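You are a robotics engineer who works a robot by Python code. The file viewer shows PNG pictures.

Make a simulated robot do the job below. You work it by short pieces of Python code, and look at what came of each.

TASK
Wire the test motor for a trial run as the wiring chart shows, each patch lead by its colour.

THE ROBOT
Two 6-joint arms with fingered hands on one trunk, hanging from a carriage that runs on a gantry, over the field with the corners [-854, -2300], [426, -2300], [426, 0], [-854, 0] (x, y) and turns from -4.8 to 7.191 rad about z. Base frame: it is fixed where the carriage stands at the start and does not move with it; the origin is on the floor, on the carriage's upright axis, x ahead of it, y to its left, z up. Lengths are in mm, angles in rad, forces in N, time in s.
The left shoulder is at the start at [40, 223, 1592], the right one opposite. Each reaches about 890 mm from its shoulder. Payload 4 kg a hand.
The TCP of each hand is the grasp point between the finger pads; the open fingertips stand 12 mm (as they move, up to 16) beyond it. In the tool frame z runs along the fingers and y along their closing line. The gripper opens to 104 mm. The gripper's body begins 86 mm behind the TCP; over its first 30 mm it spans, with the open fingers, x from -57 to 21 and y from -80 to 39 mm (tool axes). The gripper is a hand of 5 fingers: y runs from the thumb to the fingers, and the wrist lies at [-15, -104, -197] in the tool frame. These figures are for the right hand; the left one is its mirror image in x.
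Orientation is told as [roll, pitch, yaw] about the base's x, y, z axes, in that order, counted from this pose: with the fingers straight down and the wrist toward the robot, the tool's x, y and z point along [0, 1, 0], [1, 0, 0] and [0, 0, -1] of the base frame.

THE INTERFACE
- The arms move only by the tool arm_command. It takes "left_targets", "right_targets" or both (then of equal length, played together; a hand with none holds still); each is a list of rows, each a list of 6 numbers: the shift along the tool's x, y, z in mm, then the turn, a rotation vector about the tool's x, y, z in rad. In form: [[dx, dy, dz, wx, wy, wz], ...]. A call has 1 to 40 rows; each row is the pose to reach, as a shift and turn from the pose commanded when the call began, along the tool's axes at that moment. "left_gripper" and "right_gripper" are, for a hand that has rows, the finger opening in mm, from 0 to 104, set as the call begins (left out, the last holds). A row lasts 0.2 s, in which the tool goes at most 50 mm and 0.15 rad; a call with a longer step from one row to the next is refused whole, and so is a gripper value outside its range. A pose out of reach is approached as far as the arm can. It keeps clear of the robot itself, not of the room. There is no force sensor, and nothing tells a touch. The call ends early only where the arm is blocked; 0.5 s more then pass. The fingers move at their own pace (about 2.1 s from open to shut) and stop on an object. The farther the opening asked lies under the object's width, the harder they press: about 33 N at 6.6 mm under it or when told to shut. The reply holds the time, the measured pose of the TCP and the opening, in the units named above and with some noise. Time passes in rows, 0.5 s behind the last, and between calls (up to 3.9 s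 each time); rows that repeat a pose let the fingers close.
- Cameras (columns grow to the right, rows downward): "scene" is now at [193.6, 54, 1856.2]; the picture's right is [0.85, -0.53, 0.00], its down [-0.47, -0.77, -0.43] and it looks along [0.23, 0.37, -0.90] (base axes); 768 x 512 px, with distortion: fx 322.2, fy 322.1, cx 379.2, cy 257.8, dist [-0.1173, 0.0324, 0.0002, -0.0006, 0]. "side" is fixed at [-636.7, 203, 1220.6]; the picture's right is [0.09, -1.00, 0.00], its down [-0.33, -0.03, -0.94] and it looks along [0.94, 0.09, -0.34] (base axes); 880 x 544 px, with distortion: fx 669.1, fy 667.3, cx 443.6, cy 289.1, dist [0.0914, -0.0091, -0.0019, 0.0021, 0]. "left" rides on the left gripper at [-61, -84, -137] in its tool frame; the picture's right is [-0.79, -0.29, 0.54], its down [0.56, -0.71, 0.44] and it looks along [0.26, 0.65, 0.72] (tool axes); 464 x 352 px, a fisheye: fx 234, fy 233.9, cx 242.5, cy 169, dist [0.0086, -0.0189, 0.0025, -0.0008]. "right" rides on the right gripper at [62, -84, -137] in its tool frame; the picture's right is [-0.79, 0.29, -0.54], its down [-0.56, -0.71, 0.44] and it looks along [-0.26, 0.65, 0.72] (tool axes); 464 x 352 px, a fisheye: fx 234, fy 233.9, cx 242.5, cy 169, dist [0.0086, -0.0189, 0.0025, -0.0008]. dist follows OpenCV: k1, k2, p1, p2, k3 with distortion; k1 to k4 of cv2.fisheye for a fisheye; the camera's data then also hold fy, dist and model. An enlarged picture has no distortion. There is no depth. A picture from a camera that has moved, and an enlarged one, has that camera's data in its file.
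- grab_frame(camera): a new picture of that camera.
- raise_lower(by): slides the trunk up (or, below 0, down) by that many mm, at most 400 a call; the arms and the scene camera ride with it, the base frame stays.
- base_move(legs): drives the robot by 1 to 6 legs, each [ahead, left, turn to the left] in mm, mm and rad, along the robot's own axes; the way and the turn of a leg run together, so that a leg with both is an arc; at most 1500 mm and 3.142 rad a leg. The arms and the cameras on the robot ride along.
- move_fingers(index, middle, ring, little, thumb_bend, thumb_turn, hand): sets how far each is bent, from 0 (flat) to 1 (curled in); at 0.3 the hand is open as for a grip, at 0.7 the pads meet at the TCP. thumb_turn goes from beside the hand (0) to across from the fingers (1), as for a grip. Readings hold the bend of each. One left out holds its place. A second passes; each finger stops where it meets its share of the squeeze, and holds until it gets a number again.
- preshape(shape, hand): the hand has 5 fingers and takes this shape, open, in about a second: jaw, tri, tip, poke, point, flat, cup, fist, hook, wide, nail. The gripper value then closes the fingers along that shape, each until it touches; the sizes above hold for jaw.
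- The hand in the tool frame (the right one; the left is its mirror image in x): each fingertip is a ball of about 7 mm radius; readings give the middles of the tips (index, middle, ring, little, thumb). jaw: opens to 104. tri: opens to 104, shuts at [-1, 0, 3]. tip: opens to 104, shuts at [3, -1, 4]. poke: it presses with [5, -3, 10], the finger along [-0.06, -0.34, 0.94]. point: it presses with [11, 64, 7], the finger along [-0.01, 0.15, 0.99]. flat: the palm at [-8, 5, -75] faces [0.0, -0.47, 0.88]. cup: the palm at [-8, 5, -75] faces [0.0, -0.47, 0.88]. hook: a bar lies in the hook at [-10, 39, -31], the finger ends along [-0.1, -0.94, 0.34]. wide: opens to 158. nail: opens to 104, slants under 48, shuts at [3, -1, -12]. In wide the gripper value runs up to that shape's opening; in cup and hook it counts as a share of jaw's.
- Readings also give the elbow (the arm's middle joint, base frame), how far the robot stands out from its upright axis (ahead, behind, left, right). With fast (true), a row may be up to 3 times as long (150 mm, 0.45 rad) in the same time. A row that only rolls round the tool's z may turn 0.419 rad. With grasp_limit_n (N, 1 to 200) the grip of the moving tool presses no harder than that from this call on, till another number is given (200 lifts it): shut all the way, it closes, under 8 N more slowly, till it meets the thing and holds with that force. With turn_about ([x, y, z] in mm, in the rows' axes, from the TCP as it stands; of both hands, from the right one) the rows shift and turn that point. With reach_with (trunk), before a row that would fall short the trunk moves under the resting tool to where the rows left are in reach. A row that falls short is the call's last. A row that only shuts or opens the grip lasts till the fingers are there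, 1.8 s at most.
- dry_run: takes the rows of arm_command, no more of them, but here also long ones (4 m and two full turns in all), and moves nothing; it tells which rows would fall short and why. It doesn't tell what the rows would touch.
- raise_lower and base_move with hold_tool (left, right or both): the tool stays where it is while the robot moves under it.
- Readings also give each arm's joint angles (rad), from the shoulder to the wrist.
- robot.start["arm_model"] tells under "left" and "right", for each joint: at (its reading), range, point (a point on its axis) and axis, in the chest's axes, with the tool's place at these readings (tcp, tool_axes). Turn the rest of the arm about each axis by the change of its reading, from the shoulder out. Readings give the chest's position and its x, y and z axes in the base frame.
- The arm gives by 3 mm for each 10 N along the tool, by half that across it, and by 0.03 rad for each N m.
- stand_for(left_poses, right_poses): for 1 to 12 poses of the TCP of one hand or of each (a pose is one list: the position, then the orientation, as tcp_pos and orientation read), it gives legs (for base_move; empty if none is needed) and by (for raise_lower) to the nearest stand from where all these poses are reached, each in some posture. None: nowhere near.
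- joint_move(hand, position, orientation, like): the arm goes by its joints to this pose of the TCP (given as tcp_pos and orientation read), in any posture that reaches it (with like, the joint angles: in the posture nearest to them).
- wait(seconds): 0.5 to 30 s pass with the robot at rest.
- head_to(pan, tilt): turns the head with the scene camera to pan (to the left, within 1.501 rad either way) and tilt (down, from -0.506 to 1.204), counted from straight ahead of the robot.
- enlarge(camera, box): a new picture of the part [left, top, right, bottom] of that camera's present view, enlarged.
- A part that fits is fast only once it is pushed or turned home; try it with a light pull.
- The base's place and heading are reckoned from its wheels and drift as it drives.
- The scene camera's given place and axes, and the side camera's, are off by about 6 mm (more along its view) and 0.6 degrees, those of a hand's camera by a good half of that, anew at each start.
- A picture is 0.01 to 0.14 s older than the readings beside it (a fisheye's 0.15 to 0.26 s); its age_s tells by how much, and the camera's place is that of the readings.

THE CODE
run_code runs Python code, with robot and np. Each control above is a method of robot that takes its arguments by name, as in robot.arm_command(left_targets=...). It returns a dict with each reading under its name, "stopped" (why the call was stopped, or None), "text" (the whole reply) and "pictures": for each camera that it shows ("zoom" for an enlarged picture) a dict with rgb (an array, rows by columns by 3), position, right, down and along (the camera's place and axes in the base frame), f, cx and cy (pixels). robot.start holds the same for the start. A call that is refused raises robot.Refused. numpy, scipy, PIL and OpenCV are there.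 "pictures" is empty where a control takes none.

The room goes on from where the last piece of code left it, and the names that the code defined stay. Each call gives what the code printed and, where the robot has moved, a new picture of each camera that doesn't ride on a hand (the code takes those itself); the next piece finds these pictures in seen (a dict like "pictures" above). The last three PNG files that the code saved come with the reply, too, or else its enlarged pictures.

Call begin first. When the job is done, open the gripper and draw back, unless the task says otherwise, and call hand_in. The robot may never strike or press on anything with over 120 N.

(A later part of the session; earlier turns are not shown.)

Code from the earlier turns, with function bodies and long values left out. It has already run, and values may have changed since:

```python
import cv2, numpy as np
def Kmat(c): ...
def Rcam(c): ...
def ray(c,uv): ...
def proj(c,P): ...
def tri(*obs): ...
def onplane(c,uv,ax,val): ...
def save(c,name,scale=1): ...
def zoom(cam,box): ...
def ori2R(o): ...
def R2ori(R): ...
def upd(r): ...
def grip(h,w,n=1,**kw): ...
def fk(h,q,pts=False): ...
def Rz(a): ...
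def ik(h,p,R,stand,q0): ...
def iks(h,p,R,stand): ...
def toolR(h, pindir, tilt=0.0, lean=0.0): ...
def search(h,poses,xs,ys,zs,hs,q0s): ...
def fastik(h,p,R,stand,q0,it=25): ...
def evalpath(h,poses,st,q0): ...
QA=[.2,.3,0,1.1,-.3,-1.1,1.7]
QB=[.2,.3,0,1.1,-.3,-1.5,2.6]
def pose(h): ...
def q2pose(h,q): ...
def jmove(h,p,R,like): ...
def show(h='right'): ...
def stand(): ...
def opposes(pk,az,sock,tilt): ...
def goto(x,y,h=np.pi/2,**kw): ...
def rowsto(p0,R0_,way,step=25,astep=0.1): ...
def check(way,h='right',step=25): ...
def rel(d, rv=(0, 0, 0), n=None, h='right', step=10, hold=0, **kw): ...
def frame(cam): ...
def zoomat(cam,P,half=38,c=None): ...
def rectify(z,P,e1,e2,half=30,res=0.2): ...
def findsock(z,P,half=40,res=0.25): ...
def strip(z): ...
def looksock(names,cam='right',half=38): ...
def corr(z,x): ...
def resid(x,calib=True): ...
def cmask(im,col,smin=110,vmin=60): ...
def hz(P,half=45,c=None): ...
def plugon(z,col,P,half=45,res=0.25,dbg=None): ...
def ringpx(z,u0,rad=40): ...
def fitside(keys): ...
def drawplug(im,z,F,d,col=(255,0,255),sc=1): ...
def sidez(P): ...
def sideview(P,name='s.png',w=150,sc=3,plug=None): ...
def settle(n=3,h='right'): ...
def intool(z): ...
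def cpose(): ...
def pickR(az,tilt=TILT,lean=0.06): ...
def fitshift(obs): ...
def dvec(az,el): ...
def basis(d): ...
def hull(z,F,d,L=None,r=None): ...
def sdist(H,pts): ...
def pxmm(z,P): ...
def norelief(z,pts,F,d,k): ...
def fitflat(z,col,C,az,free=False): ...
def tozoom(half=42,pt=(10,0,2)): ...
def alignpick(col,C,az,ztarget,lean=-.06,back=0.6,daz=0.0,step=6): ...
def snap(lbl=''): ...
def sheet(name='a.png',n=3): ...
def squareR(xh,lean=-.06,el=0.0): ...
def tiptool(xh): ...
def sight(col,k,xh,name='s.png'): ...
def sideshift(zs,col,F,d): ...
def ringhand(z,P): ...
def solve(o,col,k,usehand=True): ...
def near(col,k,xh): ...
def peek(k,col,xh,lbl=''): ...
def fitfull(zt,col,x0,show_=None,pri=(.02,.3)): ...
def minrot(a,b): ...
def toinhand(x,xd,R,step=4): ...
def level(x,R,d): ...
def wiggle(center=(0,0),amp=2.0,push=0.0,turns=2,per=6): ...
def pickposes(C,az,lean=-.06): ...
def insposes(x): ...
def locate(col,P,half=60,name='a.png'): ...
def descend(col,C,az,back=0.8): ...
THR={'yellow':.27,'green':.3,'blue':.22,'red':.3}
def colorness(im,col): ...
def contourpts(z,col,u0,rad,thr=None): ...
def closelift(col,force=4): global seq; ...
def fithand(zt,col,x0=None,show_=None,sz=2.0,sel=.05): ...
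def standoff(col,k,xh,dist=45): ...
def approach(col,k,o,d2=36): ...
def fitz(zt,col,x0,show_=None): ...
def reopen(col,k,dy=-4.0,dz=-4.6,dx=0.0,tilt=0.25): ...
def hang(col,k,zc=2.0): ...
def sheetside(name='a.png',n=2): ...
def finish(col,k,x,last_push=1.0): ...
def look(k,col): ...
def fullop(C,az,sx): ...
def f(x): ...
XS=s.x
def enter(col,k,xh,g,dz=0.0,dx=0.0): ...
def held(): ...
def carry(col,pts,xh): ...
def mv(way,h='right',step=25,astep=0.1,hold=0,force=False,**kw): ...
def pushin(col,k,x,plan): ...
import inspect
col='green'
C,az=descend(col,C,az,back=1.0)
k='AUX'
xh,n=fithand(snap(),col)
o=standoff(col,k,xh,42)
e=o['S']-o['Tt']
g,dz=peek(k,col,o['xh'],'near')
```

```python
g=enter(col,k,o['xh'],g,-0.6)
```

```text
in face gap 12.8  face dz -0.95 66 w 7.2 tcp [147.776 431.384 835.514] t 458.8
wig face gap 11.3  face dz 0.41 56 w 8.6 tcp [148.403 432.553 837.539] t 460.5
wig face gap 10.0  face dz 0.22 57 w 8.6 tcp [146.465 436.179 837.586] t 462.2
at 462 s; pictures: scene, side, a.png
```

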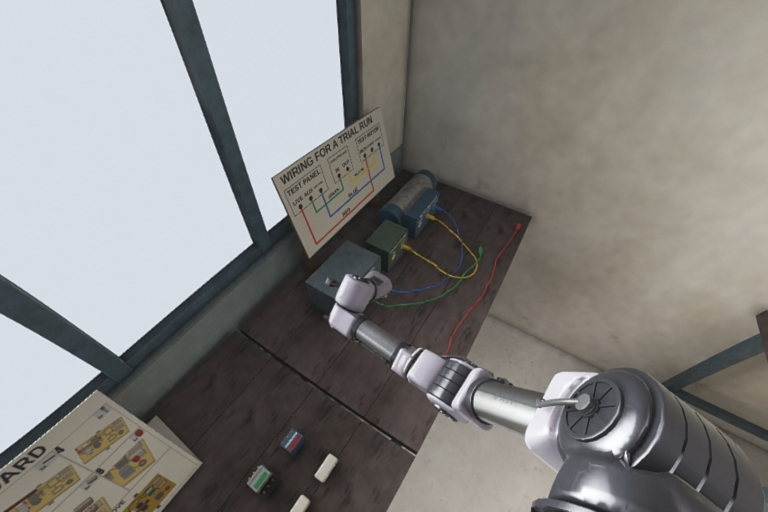

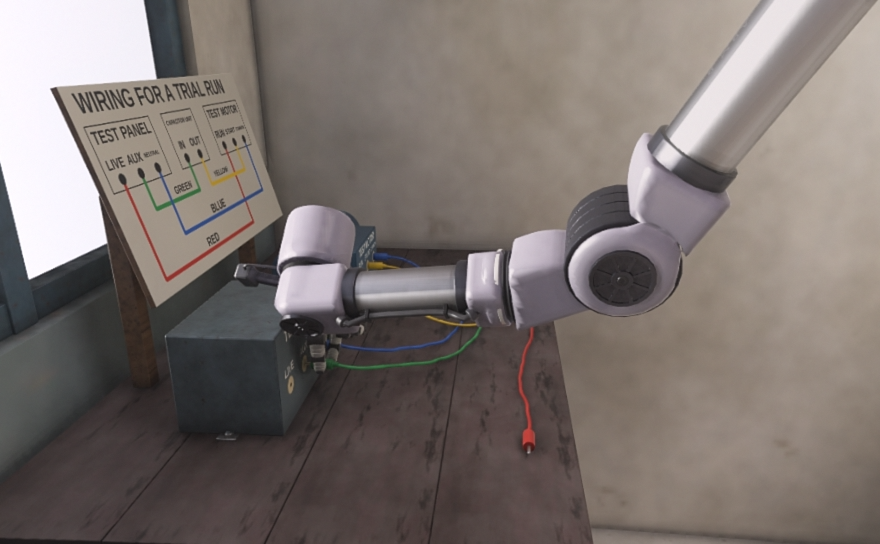

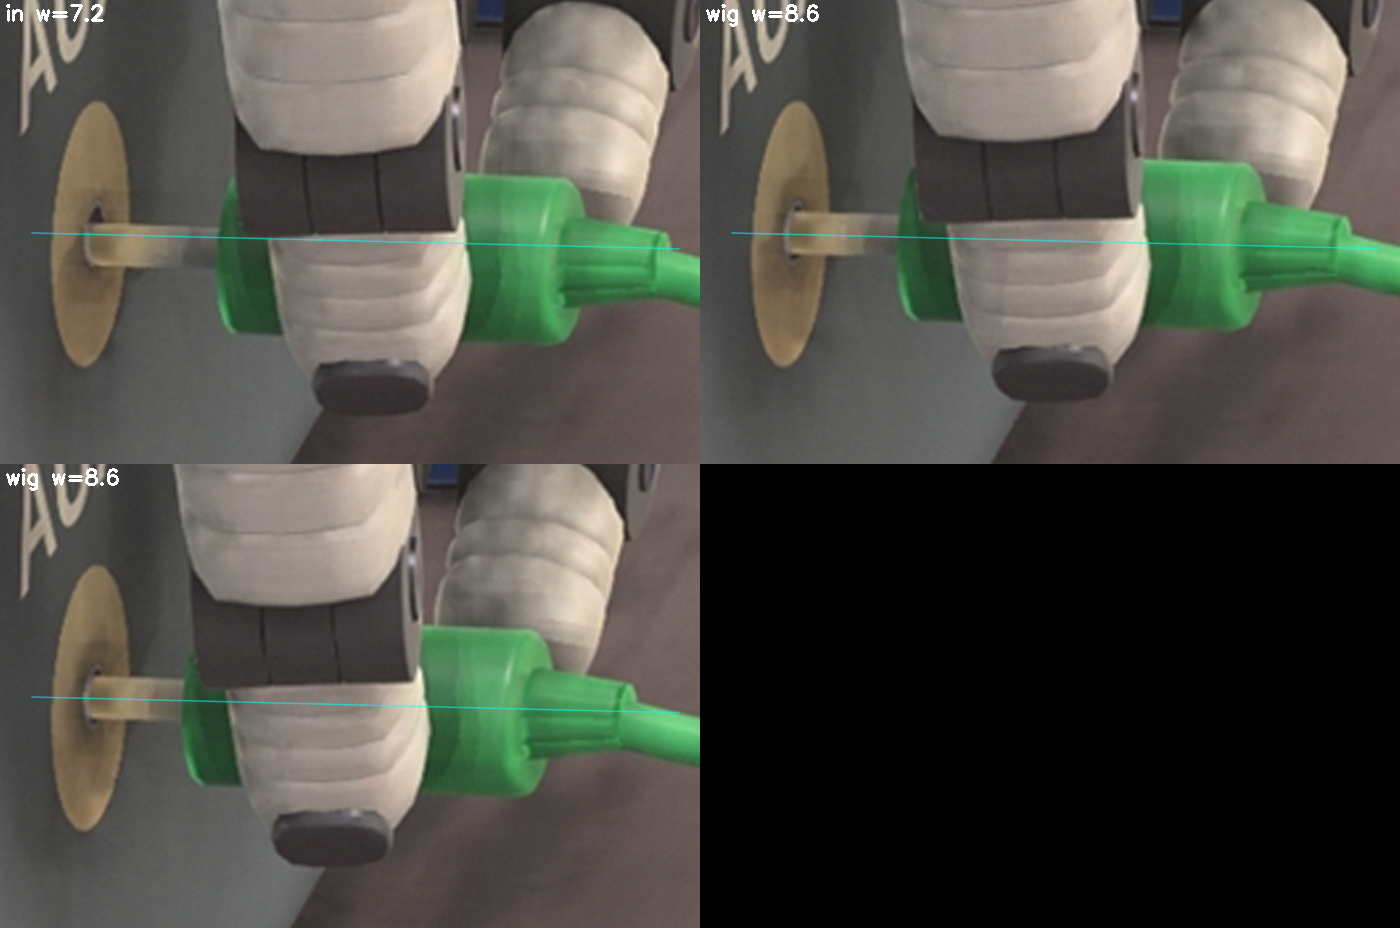

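```python
seq=[];wiggle((-.2,.4),0.8,2.0,turns=1);g,dz=peek(k,col,o['xh'],'wig');sheet(n=1)
```

```text
wig face gap 9.7  face dz 0.03 36 w 8.9 tcp [147.557 436.761 838.467] t 463.9
at 464 s; pictures: scene, side, a.png
```

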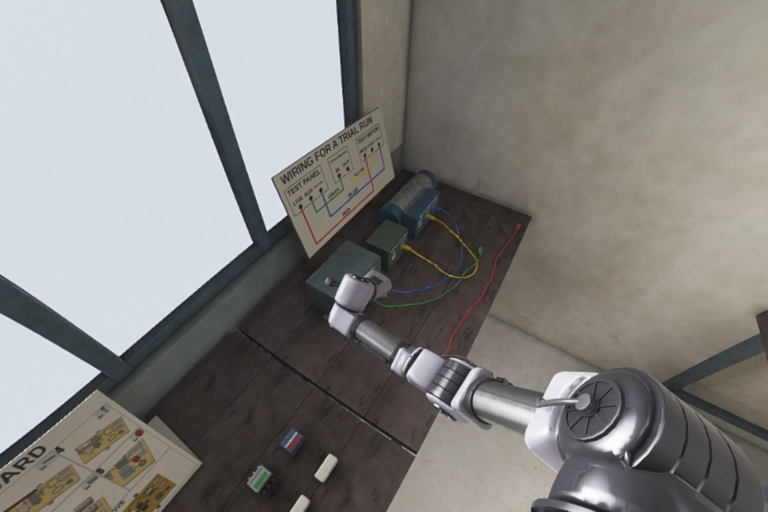

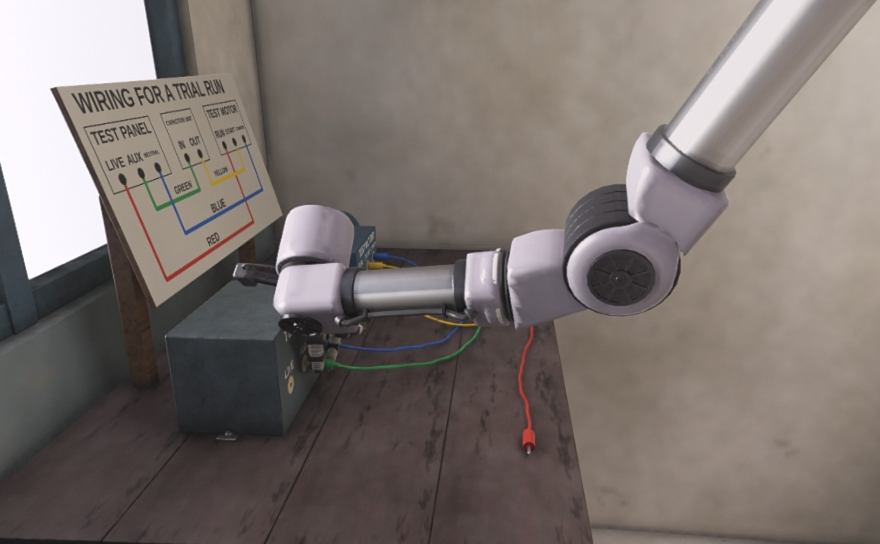

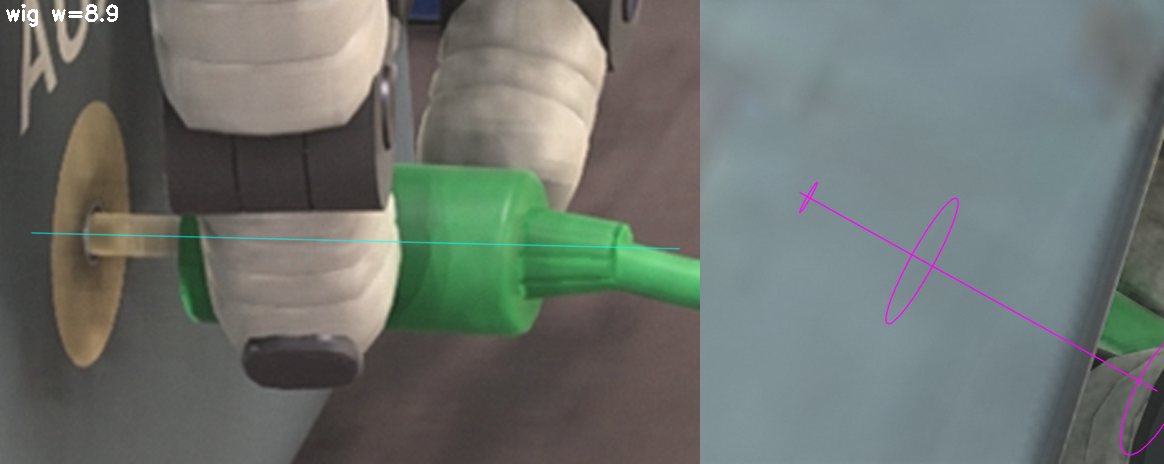

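```python
x,R=reopen(col,k,dy=-5,dz=-6.5,tilt=0.28);print('F.d',x[:3]@dvec(x[3],x[4]))
```

```text
hang [14.482  1.482  7.263  0.034  0.234] 407 dir [0.041 0.998 0.044]
open face gap 9.8  face dz -1.35 84 w 26.7 tcp [146.937 431.414 831.022] t 467.6
F.d 15.811573690939538
at 468 s; pictures: scene, side, b.png, a.png
```

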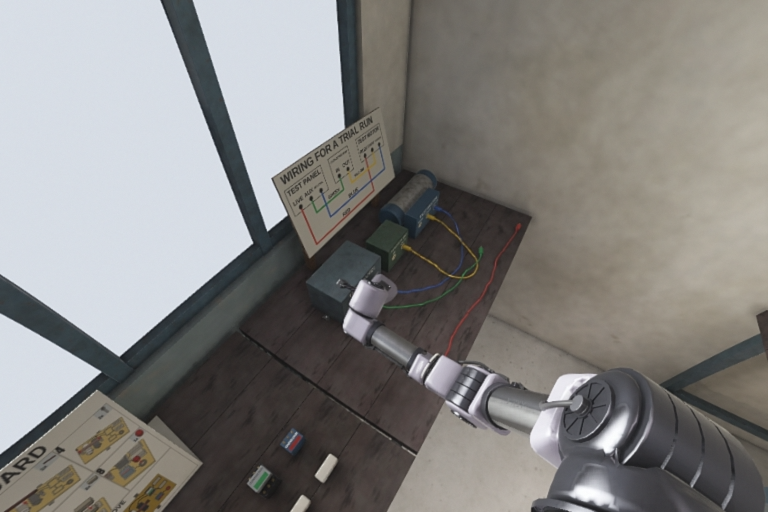

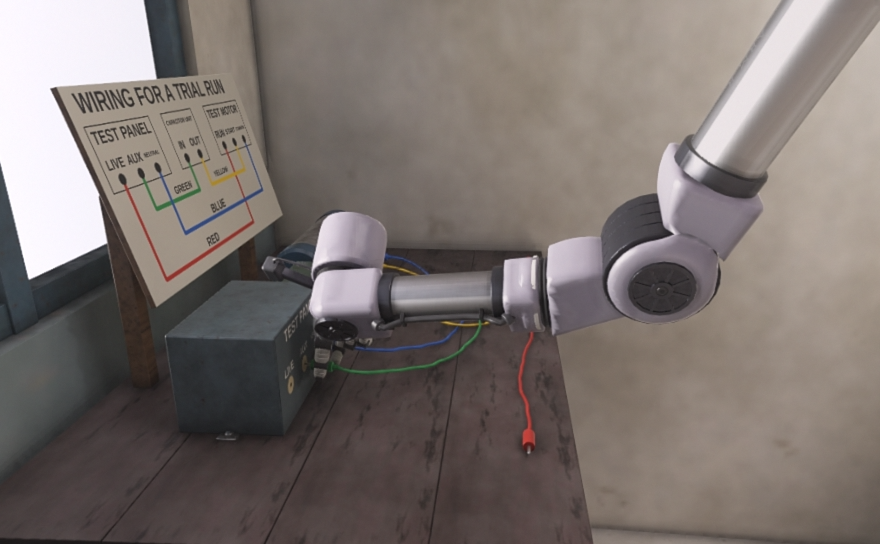

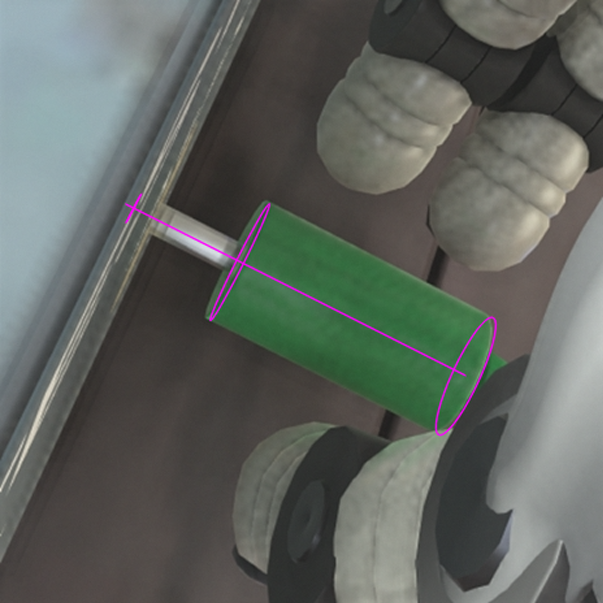

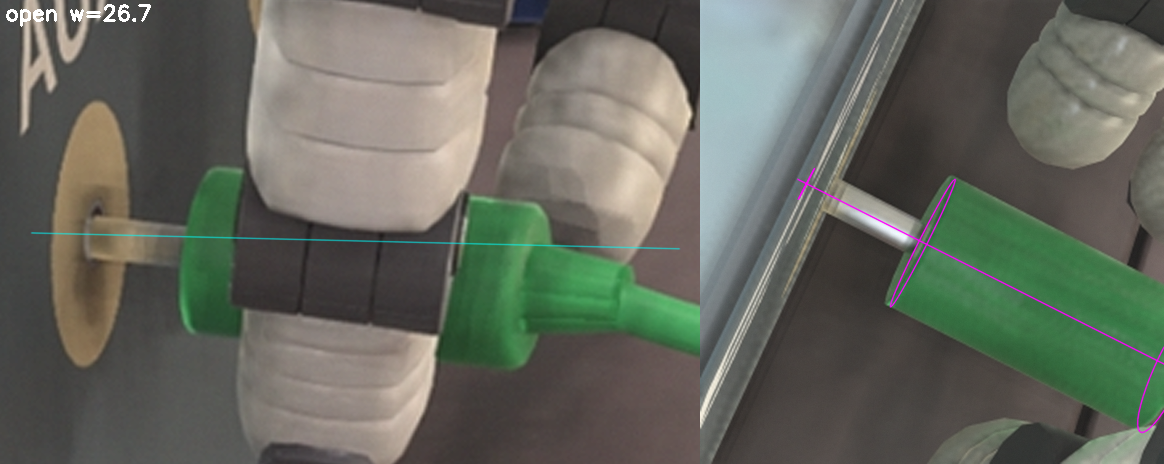

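```python
rel([1.4,0.5,-0.7],n=1);x=np.array([15,-.8,5,.02,.21]);seq=[]
peek(k,col,x,'adj')
grip('right',0,n=3,grasp_limit_n=4);peek(k,col,x,'4N');p,R=cpose();level(x,R,[0.02,0.997,0.06]);peek(k,col,x,'lev')
grip('right',0,n=1,grasp_limit_n=18);peek(k,col,x,'18N');print(held());sheetside()
```

```text
adj face gap 9.7  face dz -1.27 83 w 26.7 tcp [148.19  433.942 831.132] t 468.0
4N face gap 10.2  face dz -1.60 75 w 8.2 tcp [147.796 433.844 830.949] t 469.6
level [0.566 0.055 1.698] [-0.06  0.    0.02]
lev face gap 10.6  face dz -0.84 76 w 8.5 tcp [148.024 432.87  832.254] t 470.7
18N face gap 10.7  face dz -0.59 86 w 6.8 tcp [148.041 433.095 832.36 ] t 471.4
22.9
at 471 s; pictures: scene, side, a.png
```

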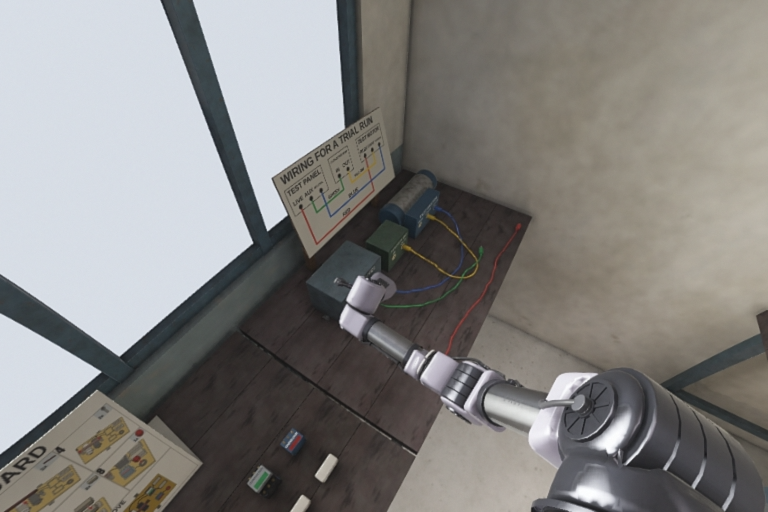

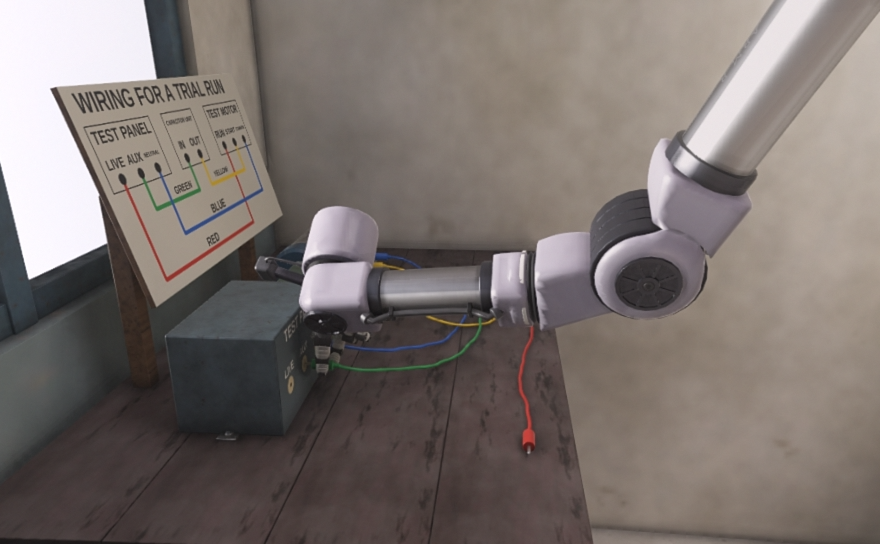

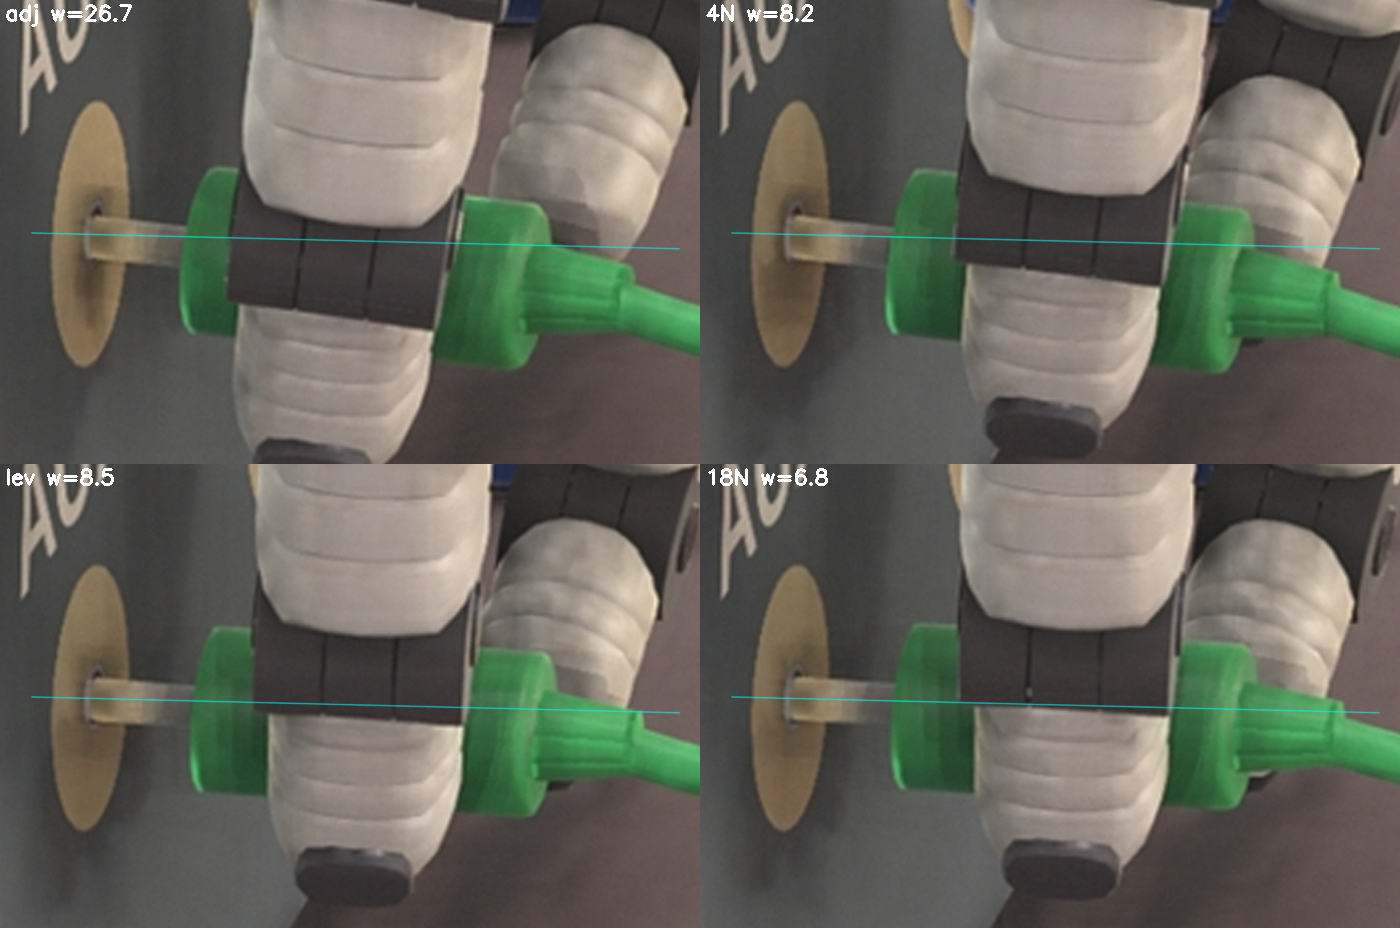

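```python
seq=[];g=pushin(col,k,x,[((-.3,.5),1.0,6),((-.6,.6),1.5,5),((-.4,.6),2.0,3),((-.4,.3),2.0,2),((-.2,.2),2.0,1.2)]);sheetside()
```

```text
+6 face gap 10.4  face dz -1.00 73 w 6.9 tcp [149.062 435.399 829.791] t 473.0
+11 face gap 5.6  face dz -0.07 82 w 6.9 tcp [147.926 439.027 832.429] t 475.9
+14 face gap 4.6  face dz -0.23 76 w 6.9 tcp [146.278 440.833 831.803] t 478.6
+16 face gap 0.3  face dz -0.70 64 w 5.6 tcp [147.448 444.877 833.24 ] t 481.3
at 481 s; pictures: scene, side, a.png
```

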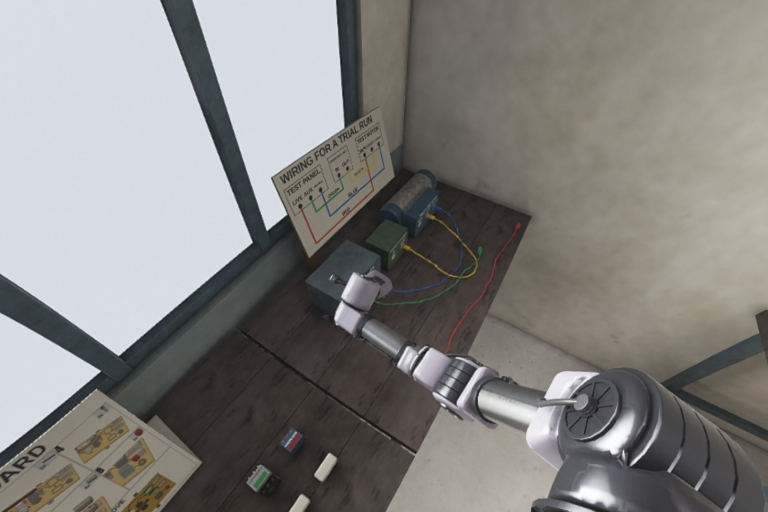

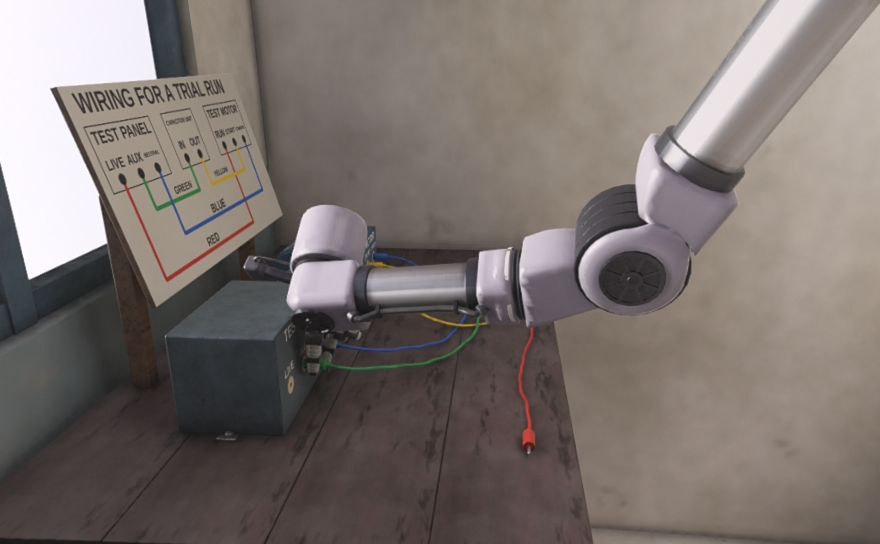

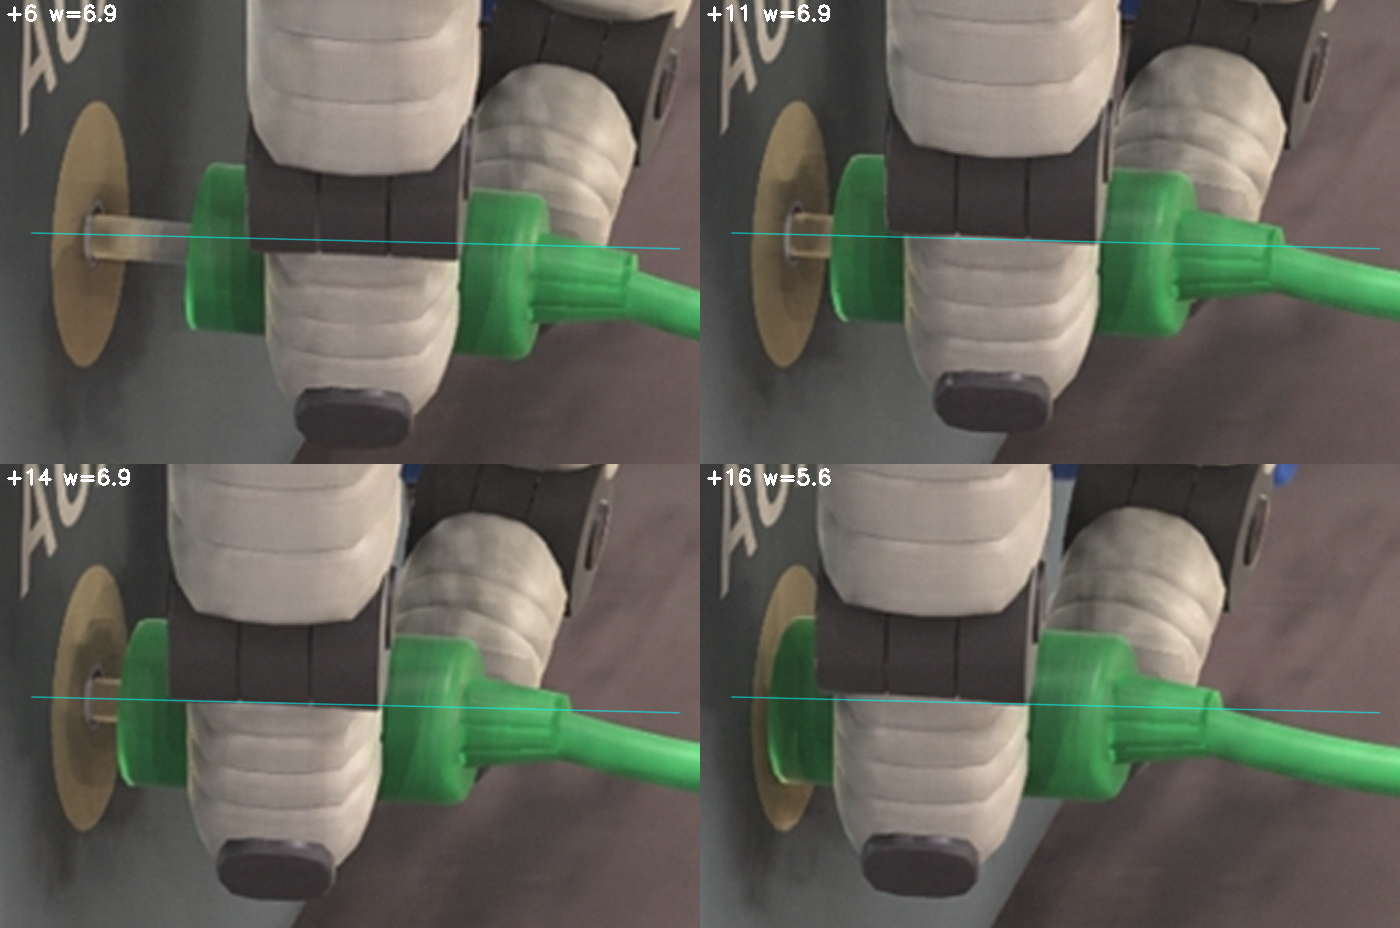

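```python
finish(col,k,x,last_push=0.8)
```

```text
last face gap 0.3  face dz -0.65 65 w 5.6 tcp [147.46  445.198 833.136] t 482.8
pull face gap 0.4  face dz 0.67 58 w 8.1 tcp [147.526 442.5   835.267] t 485.4
AUX green gap 0.24 dz 0.17 tilt 0.006 292
at 489 s; pictures: scene, side, a.png
```

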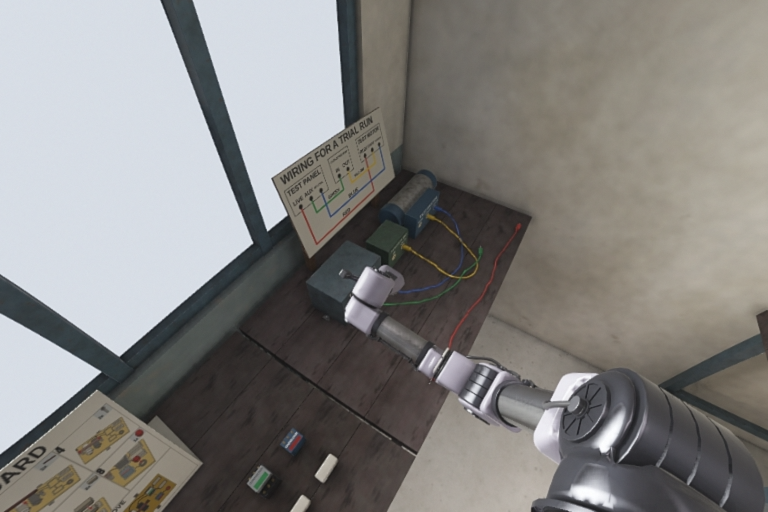

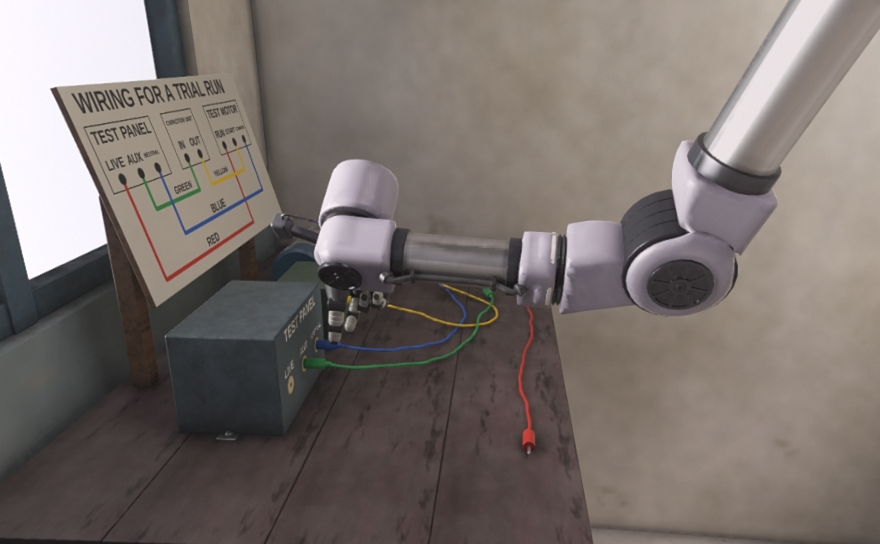

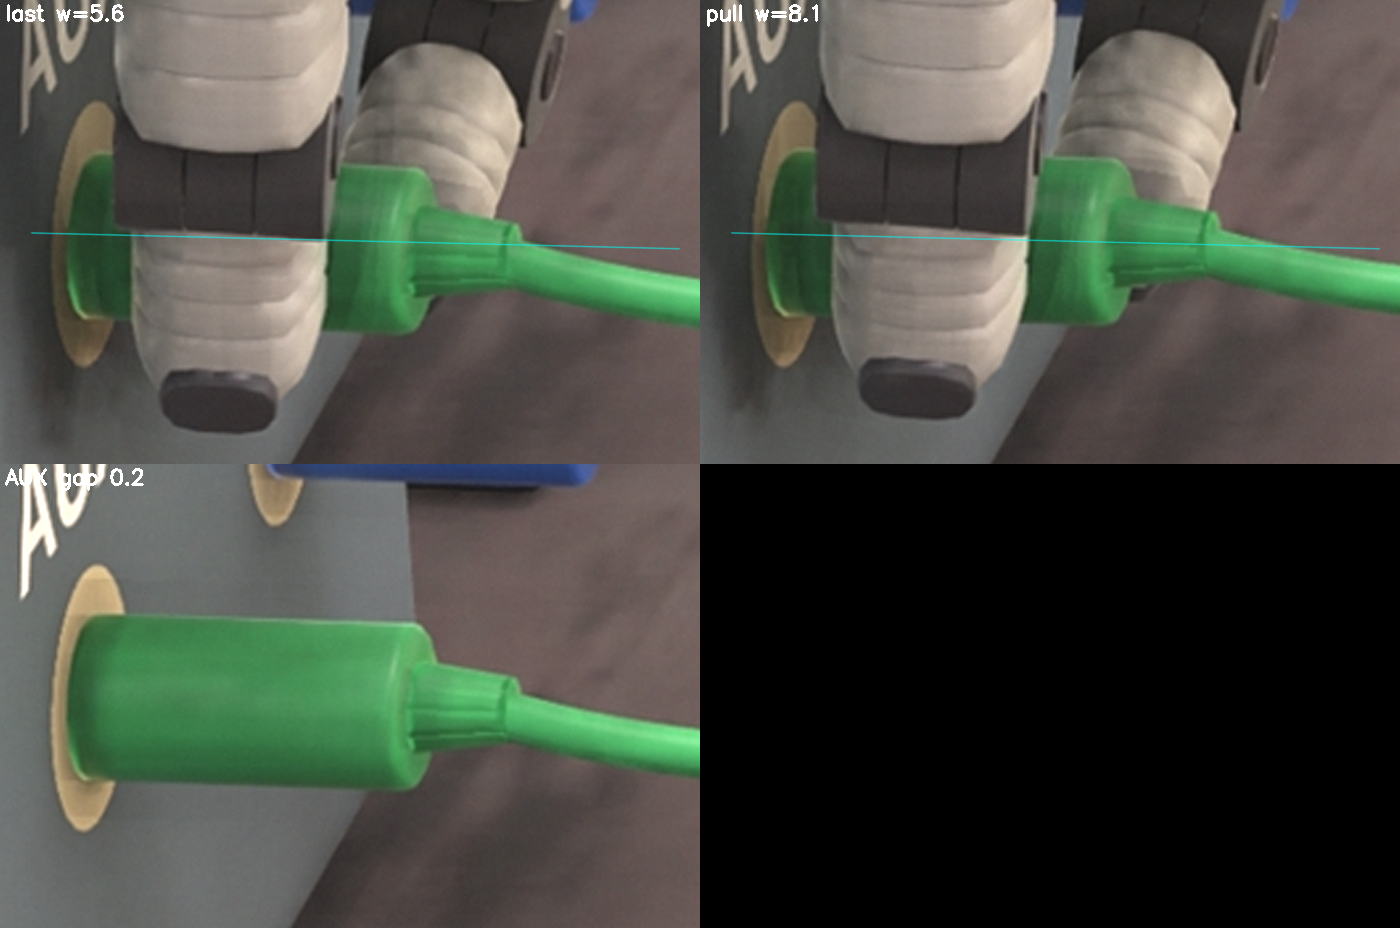

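```python
p,R=pose('right');mv([([150,370,915],toolR('right',np.pi/2,0.15,0))],hold=1)
sc=frame('scene');z=zoom('scene',[400,190,540,330]);save(z,'a.png',1.6)
z=zoom('side',[410,240,560,370]);save(z,'b.png',1.3)
print(QA,QB)
```

```text
[0.2, 0.3, 0, 1.1, -0.3, -1.1, 1.7] [0.2, 0.3, 0, 1.1, -0.3, -1.5, 2.6]
at 491 s; pictures: scene, side, a.png, b.png
```

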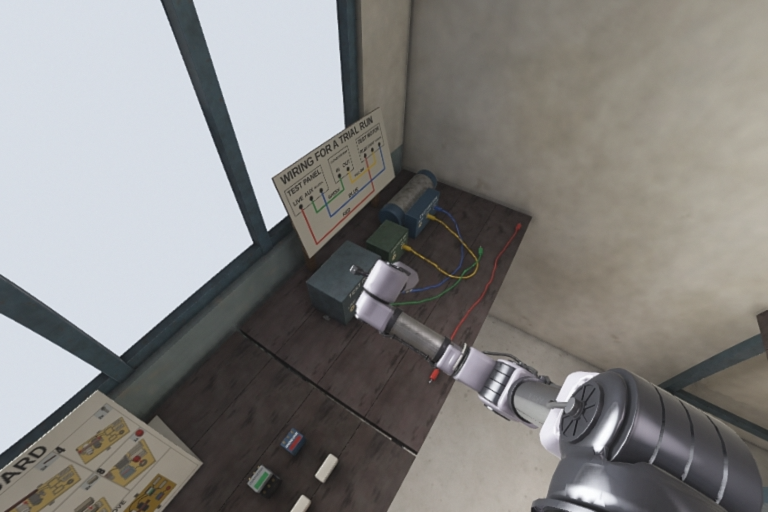

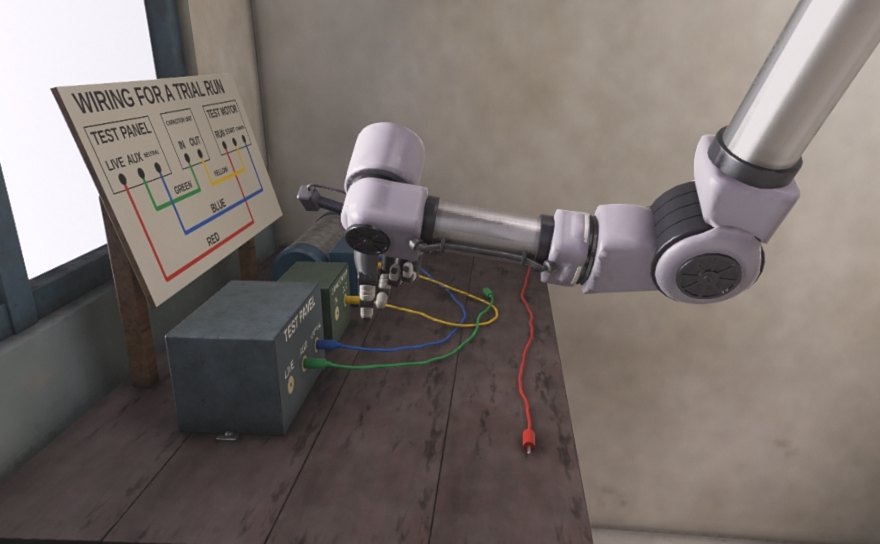

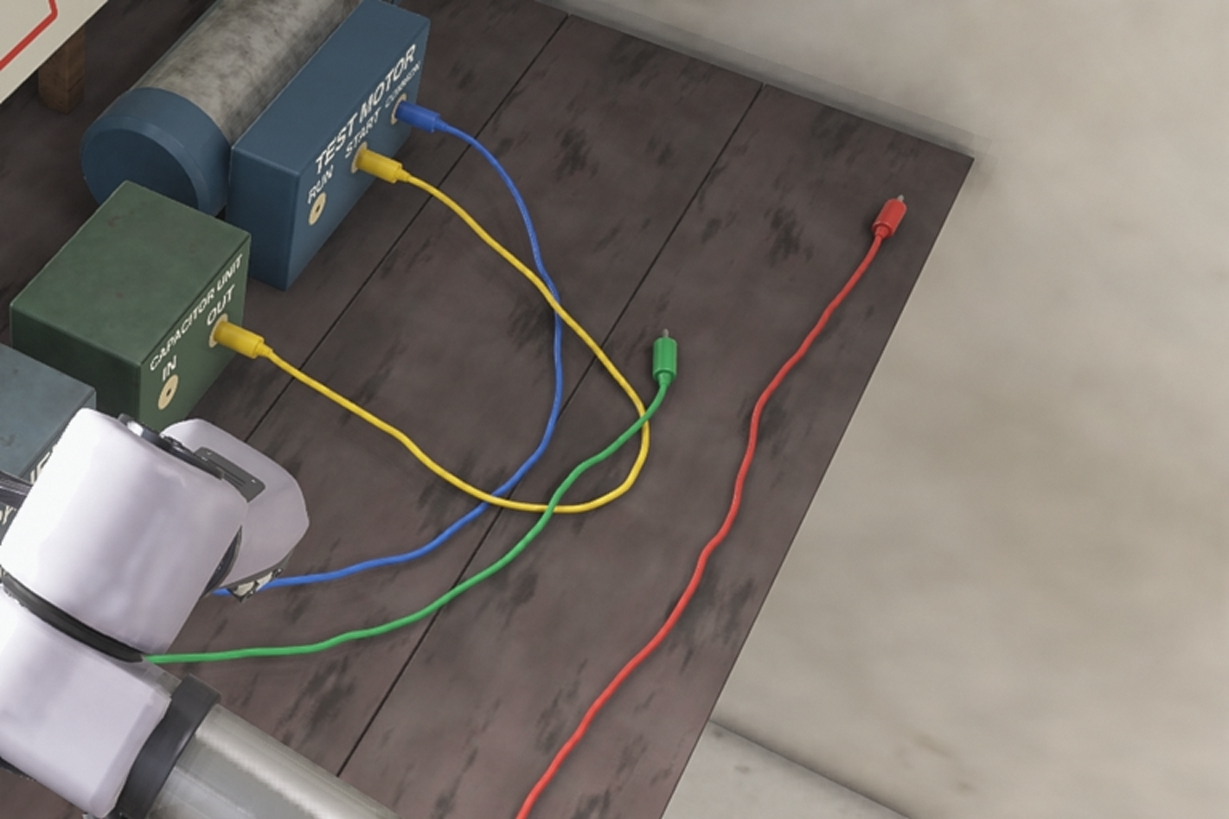

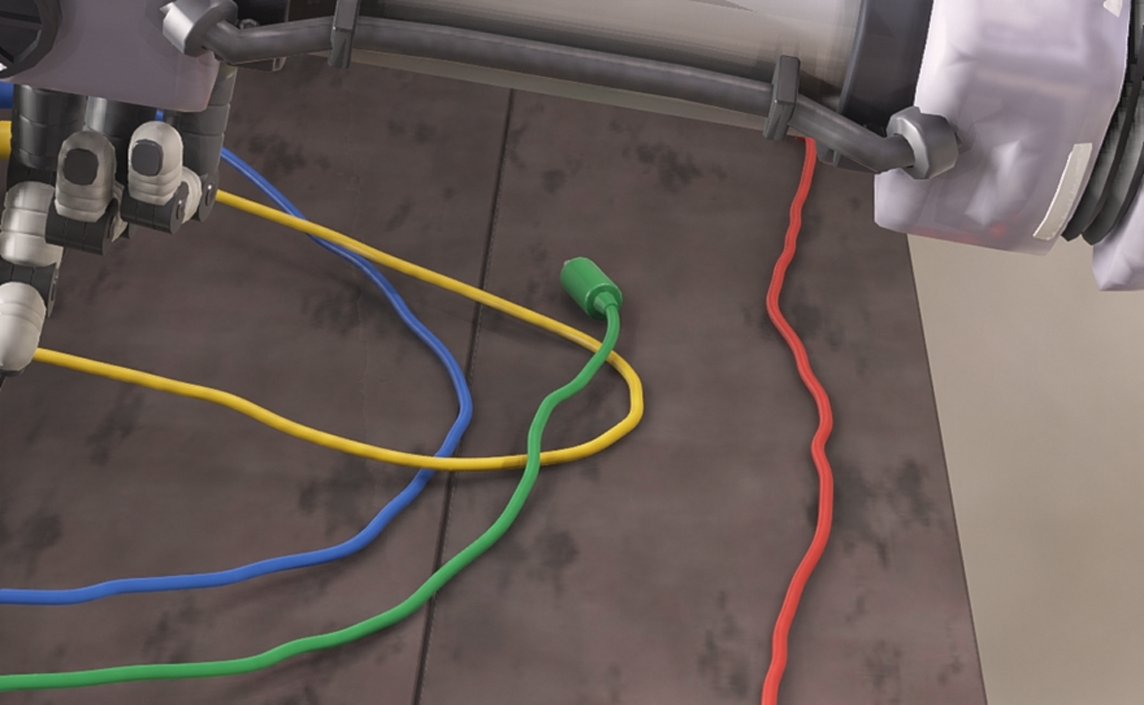

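```python
zc=corr(z,XS)
def pix(zc,u,v,zz=790): return onplane(zc,np.array([u,v],float),2,zz)
a=pix(zc,578/1.3,272/1.3);b=pix(zc,604/1.3,301/1.3);print(a,b,np.arctan2(*(a-b)[[1,0]]))
Cg=(a+b)/2;azg=np.arctan2(*(a-b)[[1,0]])
res=search('right',fullop(Cg,azg,327),[-250,-200,-150,-100,-50],[-60,-30,-3],[1320,1358,1400],[1.565],[QA])
for r in res[:8]: print(r[0],r[1],r[2][0],r[2][-1])
```

```text
[563.494 231.247 790.   ] [534.37  221.521 790.   ] 0.3222846565206308
0.32 (-100, -30, 1400, 1.565) [ 0.149  0.103  0.     1.253 -0.573 -1.256  1.768] [ 0.234  0.528  0.     0.735  0.057 -1.582  2.54 ]
0.31 (-100, -3, 1400, 1.565) [ 0.065  0.11   0.     1.355 -0.563 -1.276  1.763] [ 0.106  0.559  0.     0.887  0.126 -1.621  2.57 ]
0.3 (-200, -30, 1320, 1.565) [ 0.157  0.36   0.     1.429 -0.289 -1.397  1.632] [ 0.423  0.7    0.     0.511  0.072 -1.526  2.332]
0.29 (-200, -3, 1320, 1.565) [ 0.065  0.391  0.     1.532 -0.259 -1.422  1.658] [ 0.231  0.749  0.     0.739  0.204 -1.604  2.379]
0.29 (-150, -30, 1358, 1.565) [ 0.147  0.225  0.     1.368 -0.432 -1.34   1.683] [ 0.279  0.627  0.     0.705  0.102 -1.596  2.45 ]
0.29 (-150, -3, 1400, 1.565) [ 0.076  0.218  0.     1.315 -0.454 -1.237  1.752] [ 0.32   0.59   0.     0.487  0.062 -1.411  2.452]
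0.28 (-150, -3, 1358, 1.565) [ 0.061  0.243  0.     1.468 -0.413 -1.363  1.691] [ 0.133  0.667  0.     0.87   0.194 -1.64   2.491]
0.28 (-100, -60, 1400, 1.565) [ 0.246  0.095  0.     1.125 -0.588 -1.227  1.78 ] [ 0.416  0.494  0.     0.484 -0.035 -1.489  2.516]
at 491 s; pictures: none, as the robot has not moved
```

```python
mv([([170,290,915],toolR('right',1.45,0.12,0))],hold=1)
goto(-150,-25);show()
way=[([470,270,890],toolR('right',1.0,0.12,0)),([535,235,865],toolR('right',0.55,0.12,0))]
print(check(way));mv(way,hold=1);upd(robot.wait(seconds=.5))
C,az=locate(col,Cg);print(C,az);save(frame('right'),'c.png',1.5)
```

```text
right [396.0, 345.8, 914.6] [0.118, -0.001, -0.121] w 29.1 q [-0.122, 0.585, 0.0, 1.822, -0.077, -1.7, 1.787] st [-150.8    -24.6   1356.9      1.565] t 494.1
(np.float64(0.23165684443321122), array([-0.155,  0.83 ,  0.   ,  1.469,  0.344, -1.775,  2.464]))
Traceback (most recent call last):
  File "code112", line 5, in <module>
    C,az=locate(col,Cg);print(C,az);save(frame('right'),'c.png',1.5)
         ~~~~~~^^^^^^^^
  File "code60", line 3, in locate
    P=np.array([P[0],P[1],ZAX]);z=hz(P,half);dbg=[];o=plugon(z,col,P,dbg=dbg);x,q=fitflat(z,col,o[0],o[1])
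                                                                                                ~^^^
TypeError: 'NoneType' object is not subscriptable
at 498 s; pictures: scene, side, 1310_zoom.png
```

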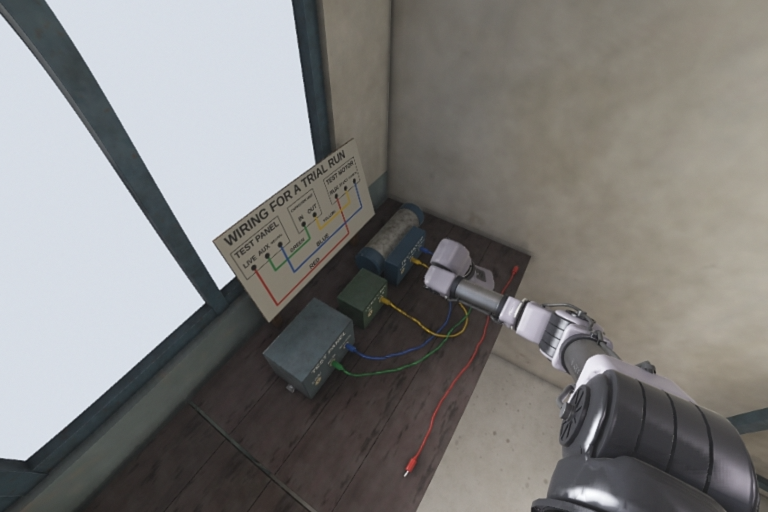

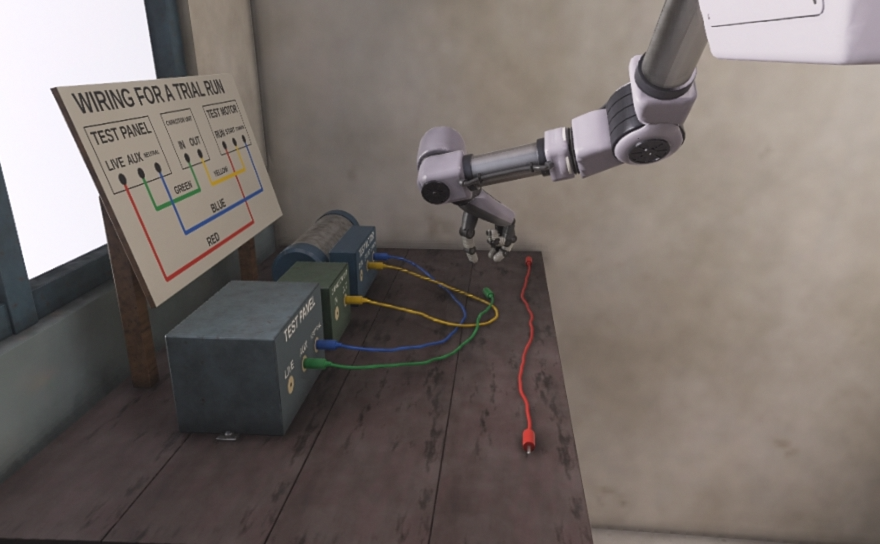

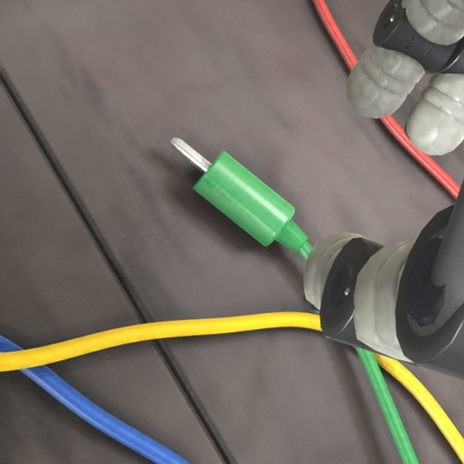

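```python
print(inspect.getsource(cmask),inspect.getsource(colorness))
z=hz(np.r_[Cg[:2],790],60);im=z['rgb'];v=colorness(im,col);q=v/(im.astype(float).max(2)+10)
print(im[190,255],im[200,240],im[180,250],im[215,235],q[190,255],q[180,250],q[215,235],q[100,100])
save(np.hstack([im,np.dstack([cmask(im,col)*255,(q>.3)*255,(q>.15)*255]).astype(np.uint8)]),'a.png',1.3)
```

```text
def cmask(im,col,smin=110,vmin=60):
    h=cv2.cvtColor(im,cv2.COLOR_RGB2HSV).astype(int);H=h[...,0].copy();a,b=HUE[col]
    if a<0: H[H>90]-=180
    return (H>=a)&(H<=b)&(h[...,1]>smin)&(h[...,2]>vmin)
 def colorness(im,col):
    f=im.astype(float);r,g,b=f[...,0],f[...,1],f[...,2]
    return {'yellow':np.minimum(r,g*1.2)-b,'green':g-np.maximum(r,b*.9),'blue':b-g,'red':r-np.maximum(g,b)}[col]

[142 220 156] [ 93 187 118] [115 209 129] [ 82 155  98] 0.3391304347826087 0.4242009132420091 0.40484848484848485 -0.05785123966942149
at 498 s; pictures: a.png
```

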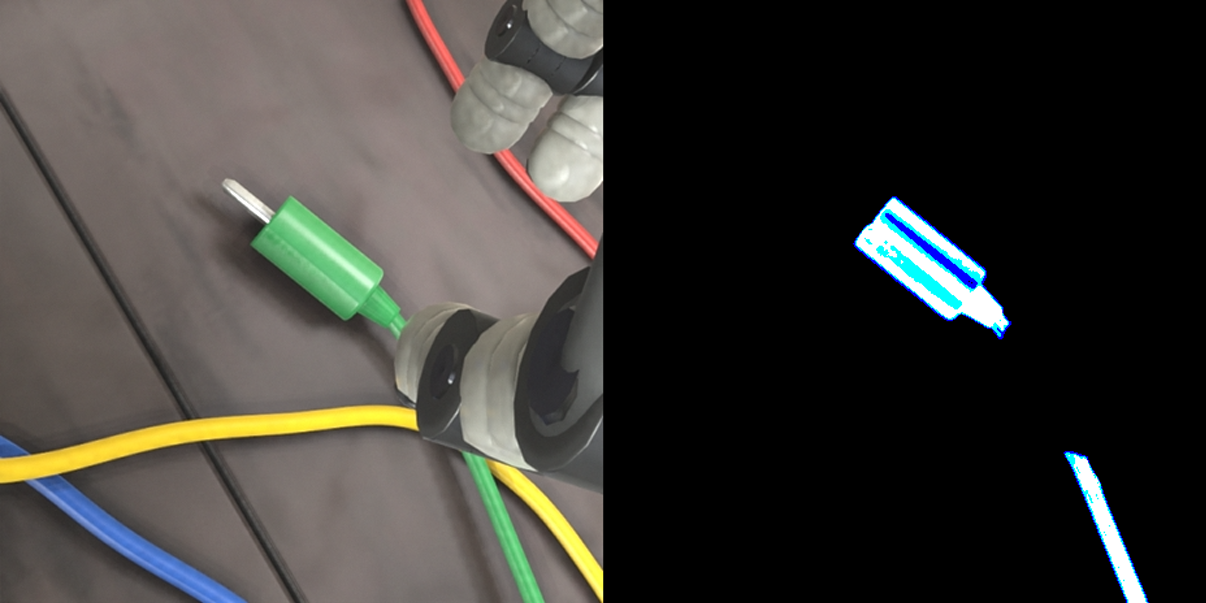

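```python
cmask.__defaults__=(70,60);THR['green']=.22
C,az=locate(col,Cg);print(C,az)
for daz in (0,.1):
    way=[([C[0],C[1],835],pickR(az+daz,lean=-.06)),([C[0],C[1],808],pickR(az+daz,lean=-.06)),([C[0],C[1],791],pickR(az+daz,lean=-.06))];print(check(way))
```

```text
green [555.129 225.606   0.345] 0.99
[555.129 225.606 790.   ] 0.34496412201106363
(np.float64(0.22173830096880676), array([-0.042,  0.793,  0.   ,  1.277,  0.325, -1.785,  2.481]))
(np.float64(0.24219288007149897), array([-0.031,  0.78 ,  0.   ,  1.246,  0.297, -1.765,  2.454]))
at 498 s; pictures: a.png
```

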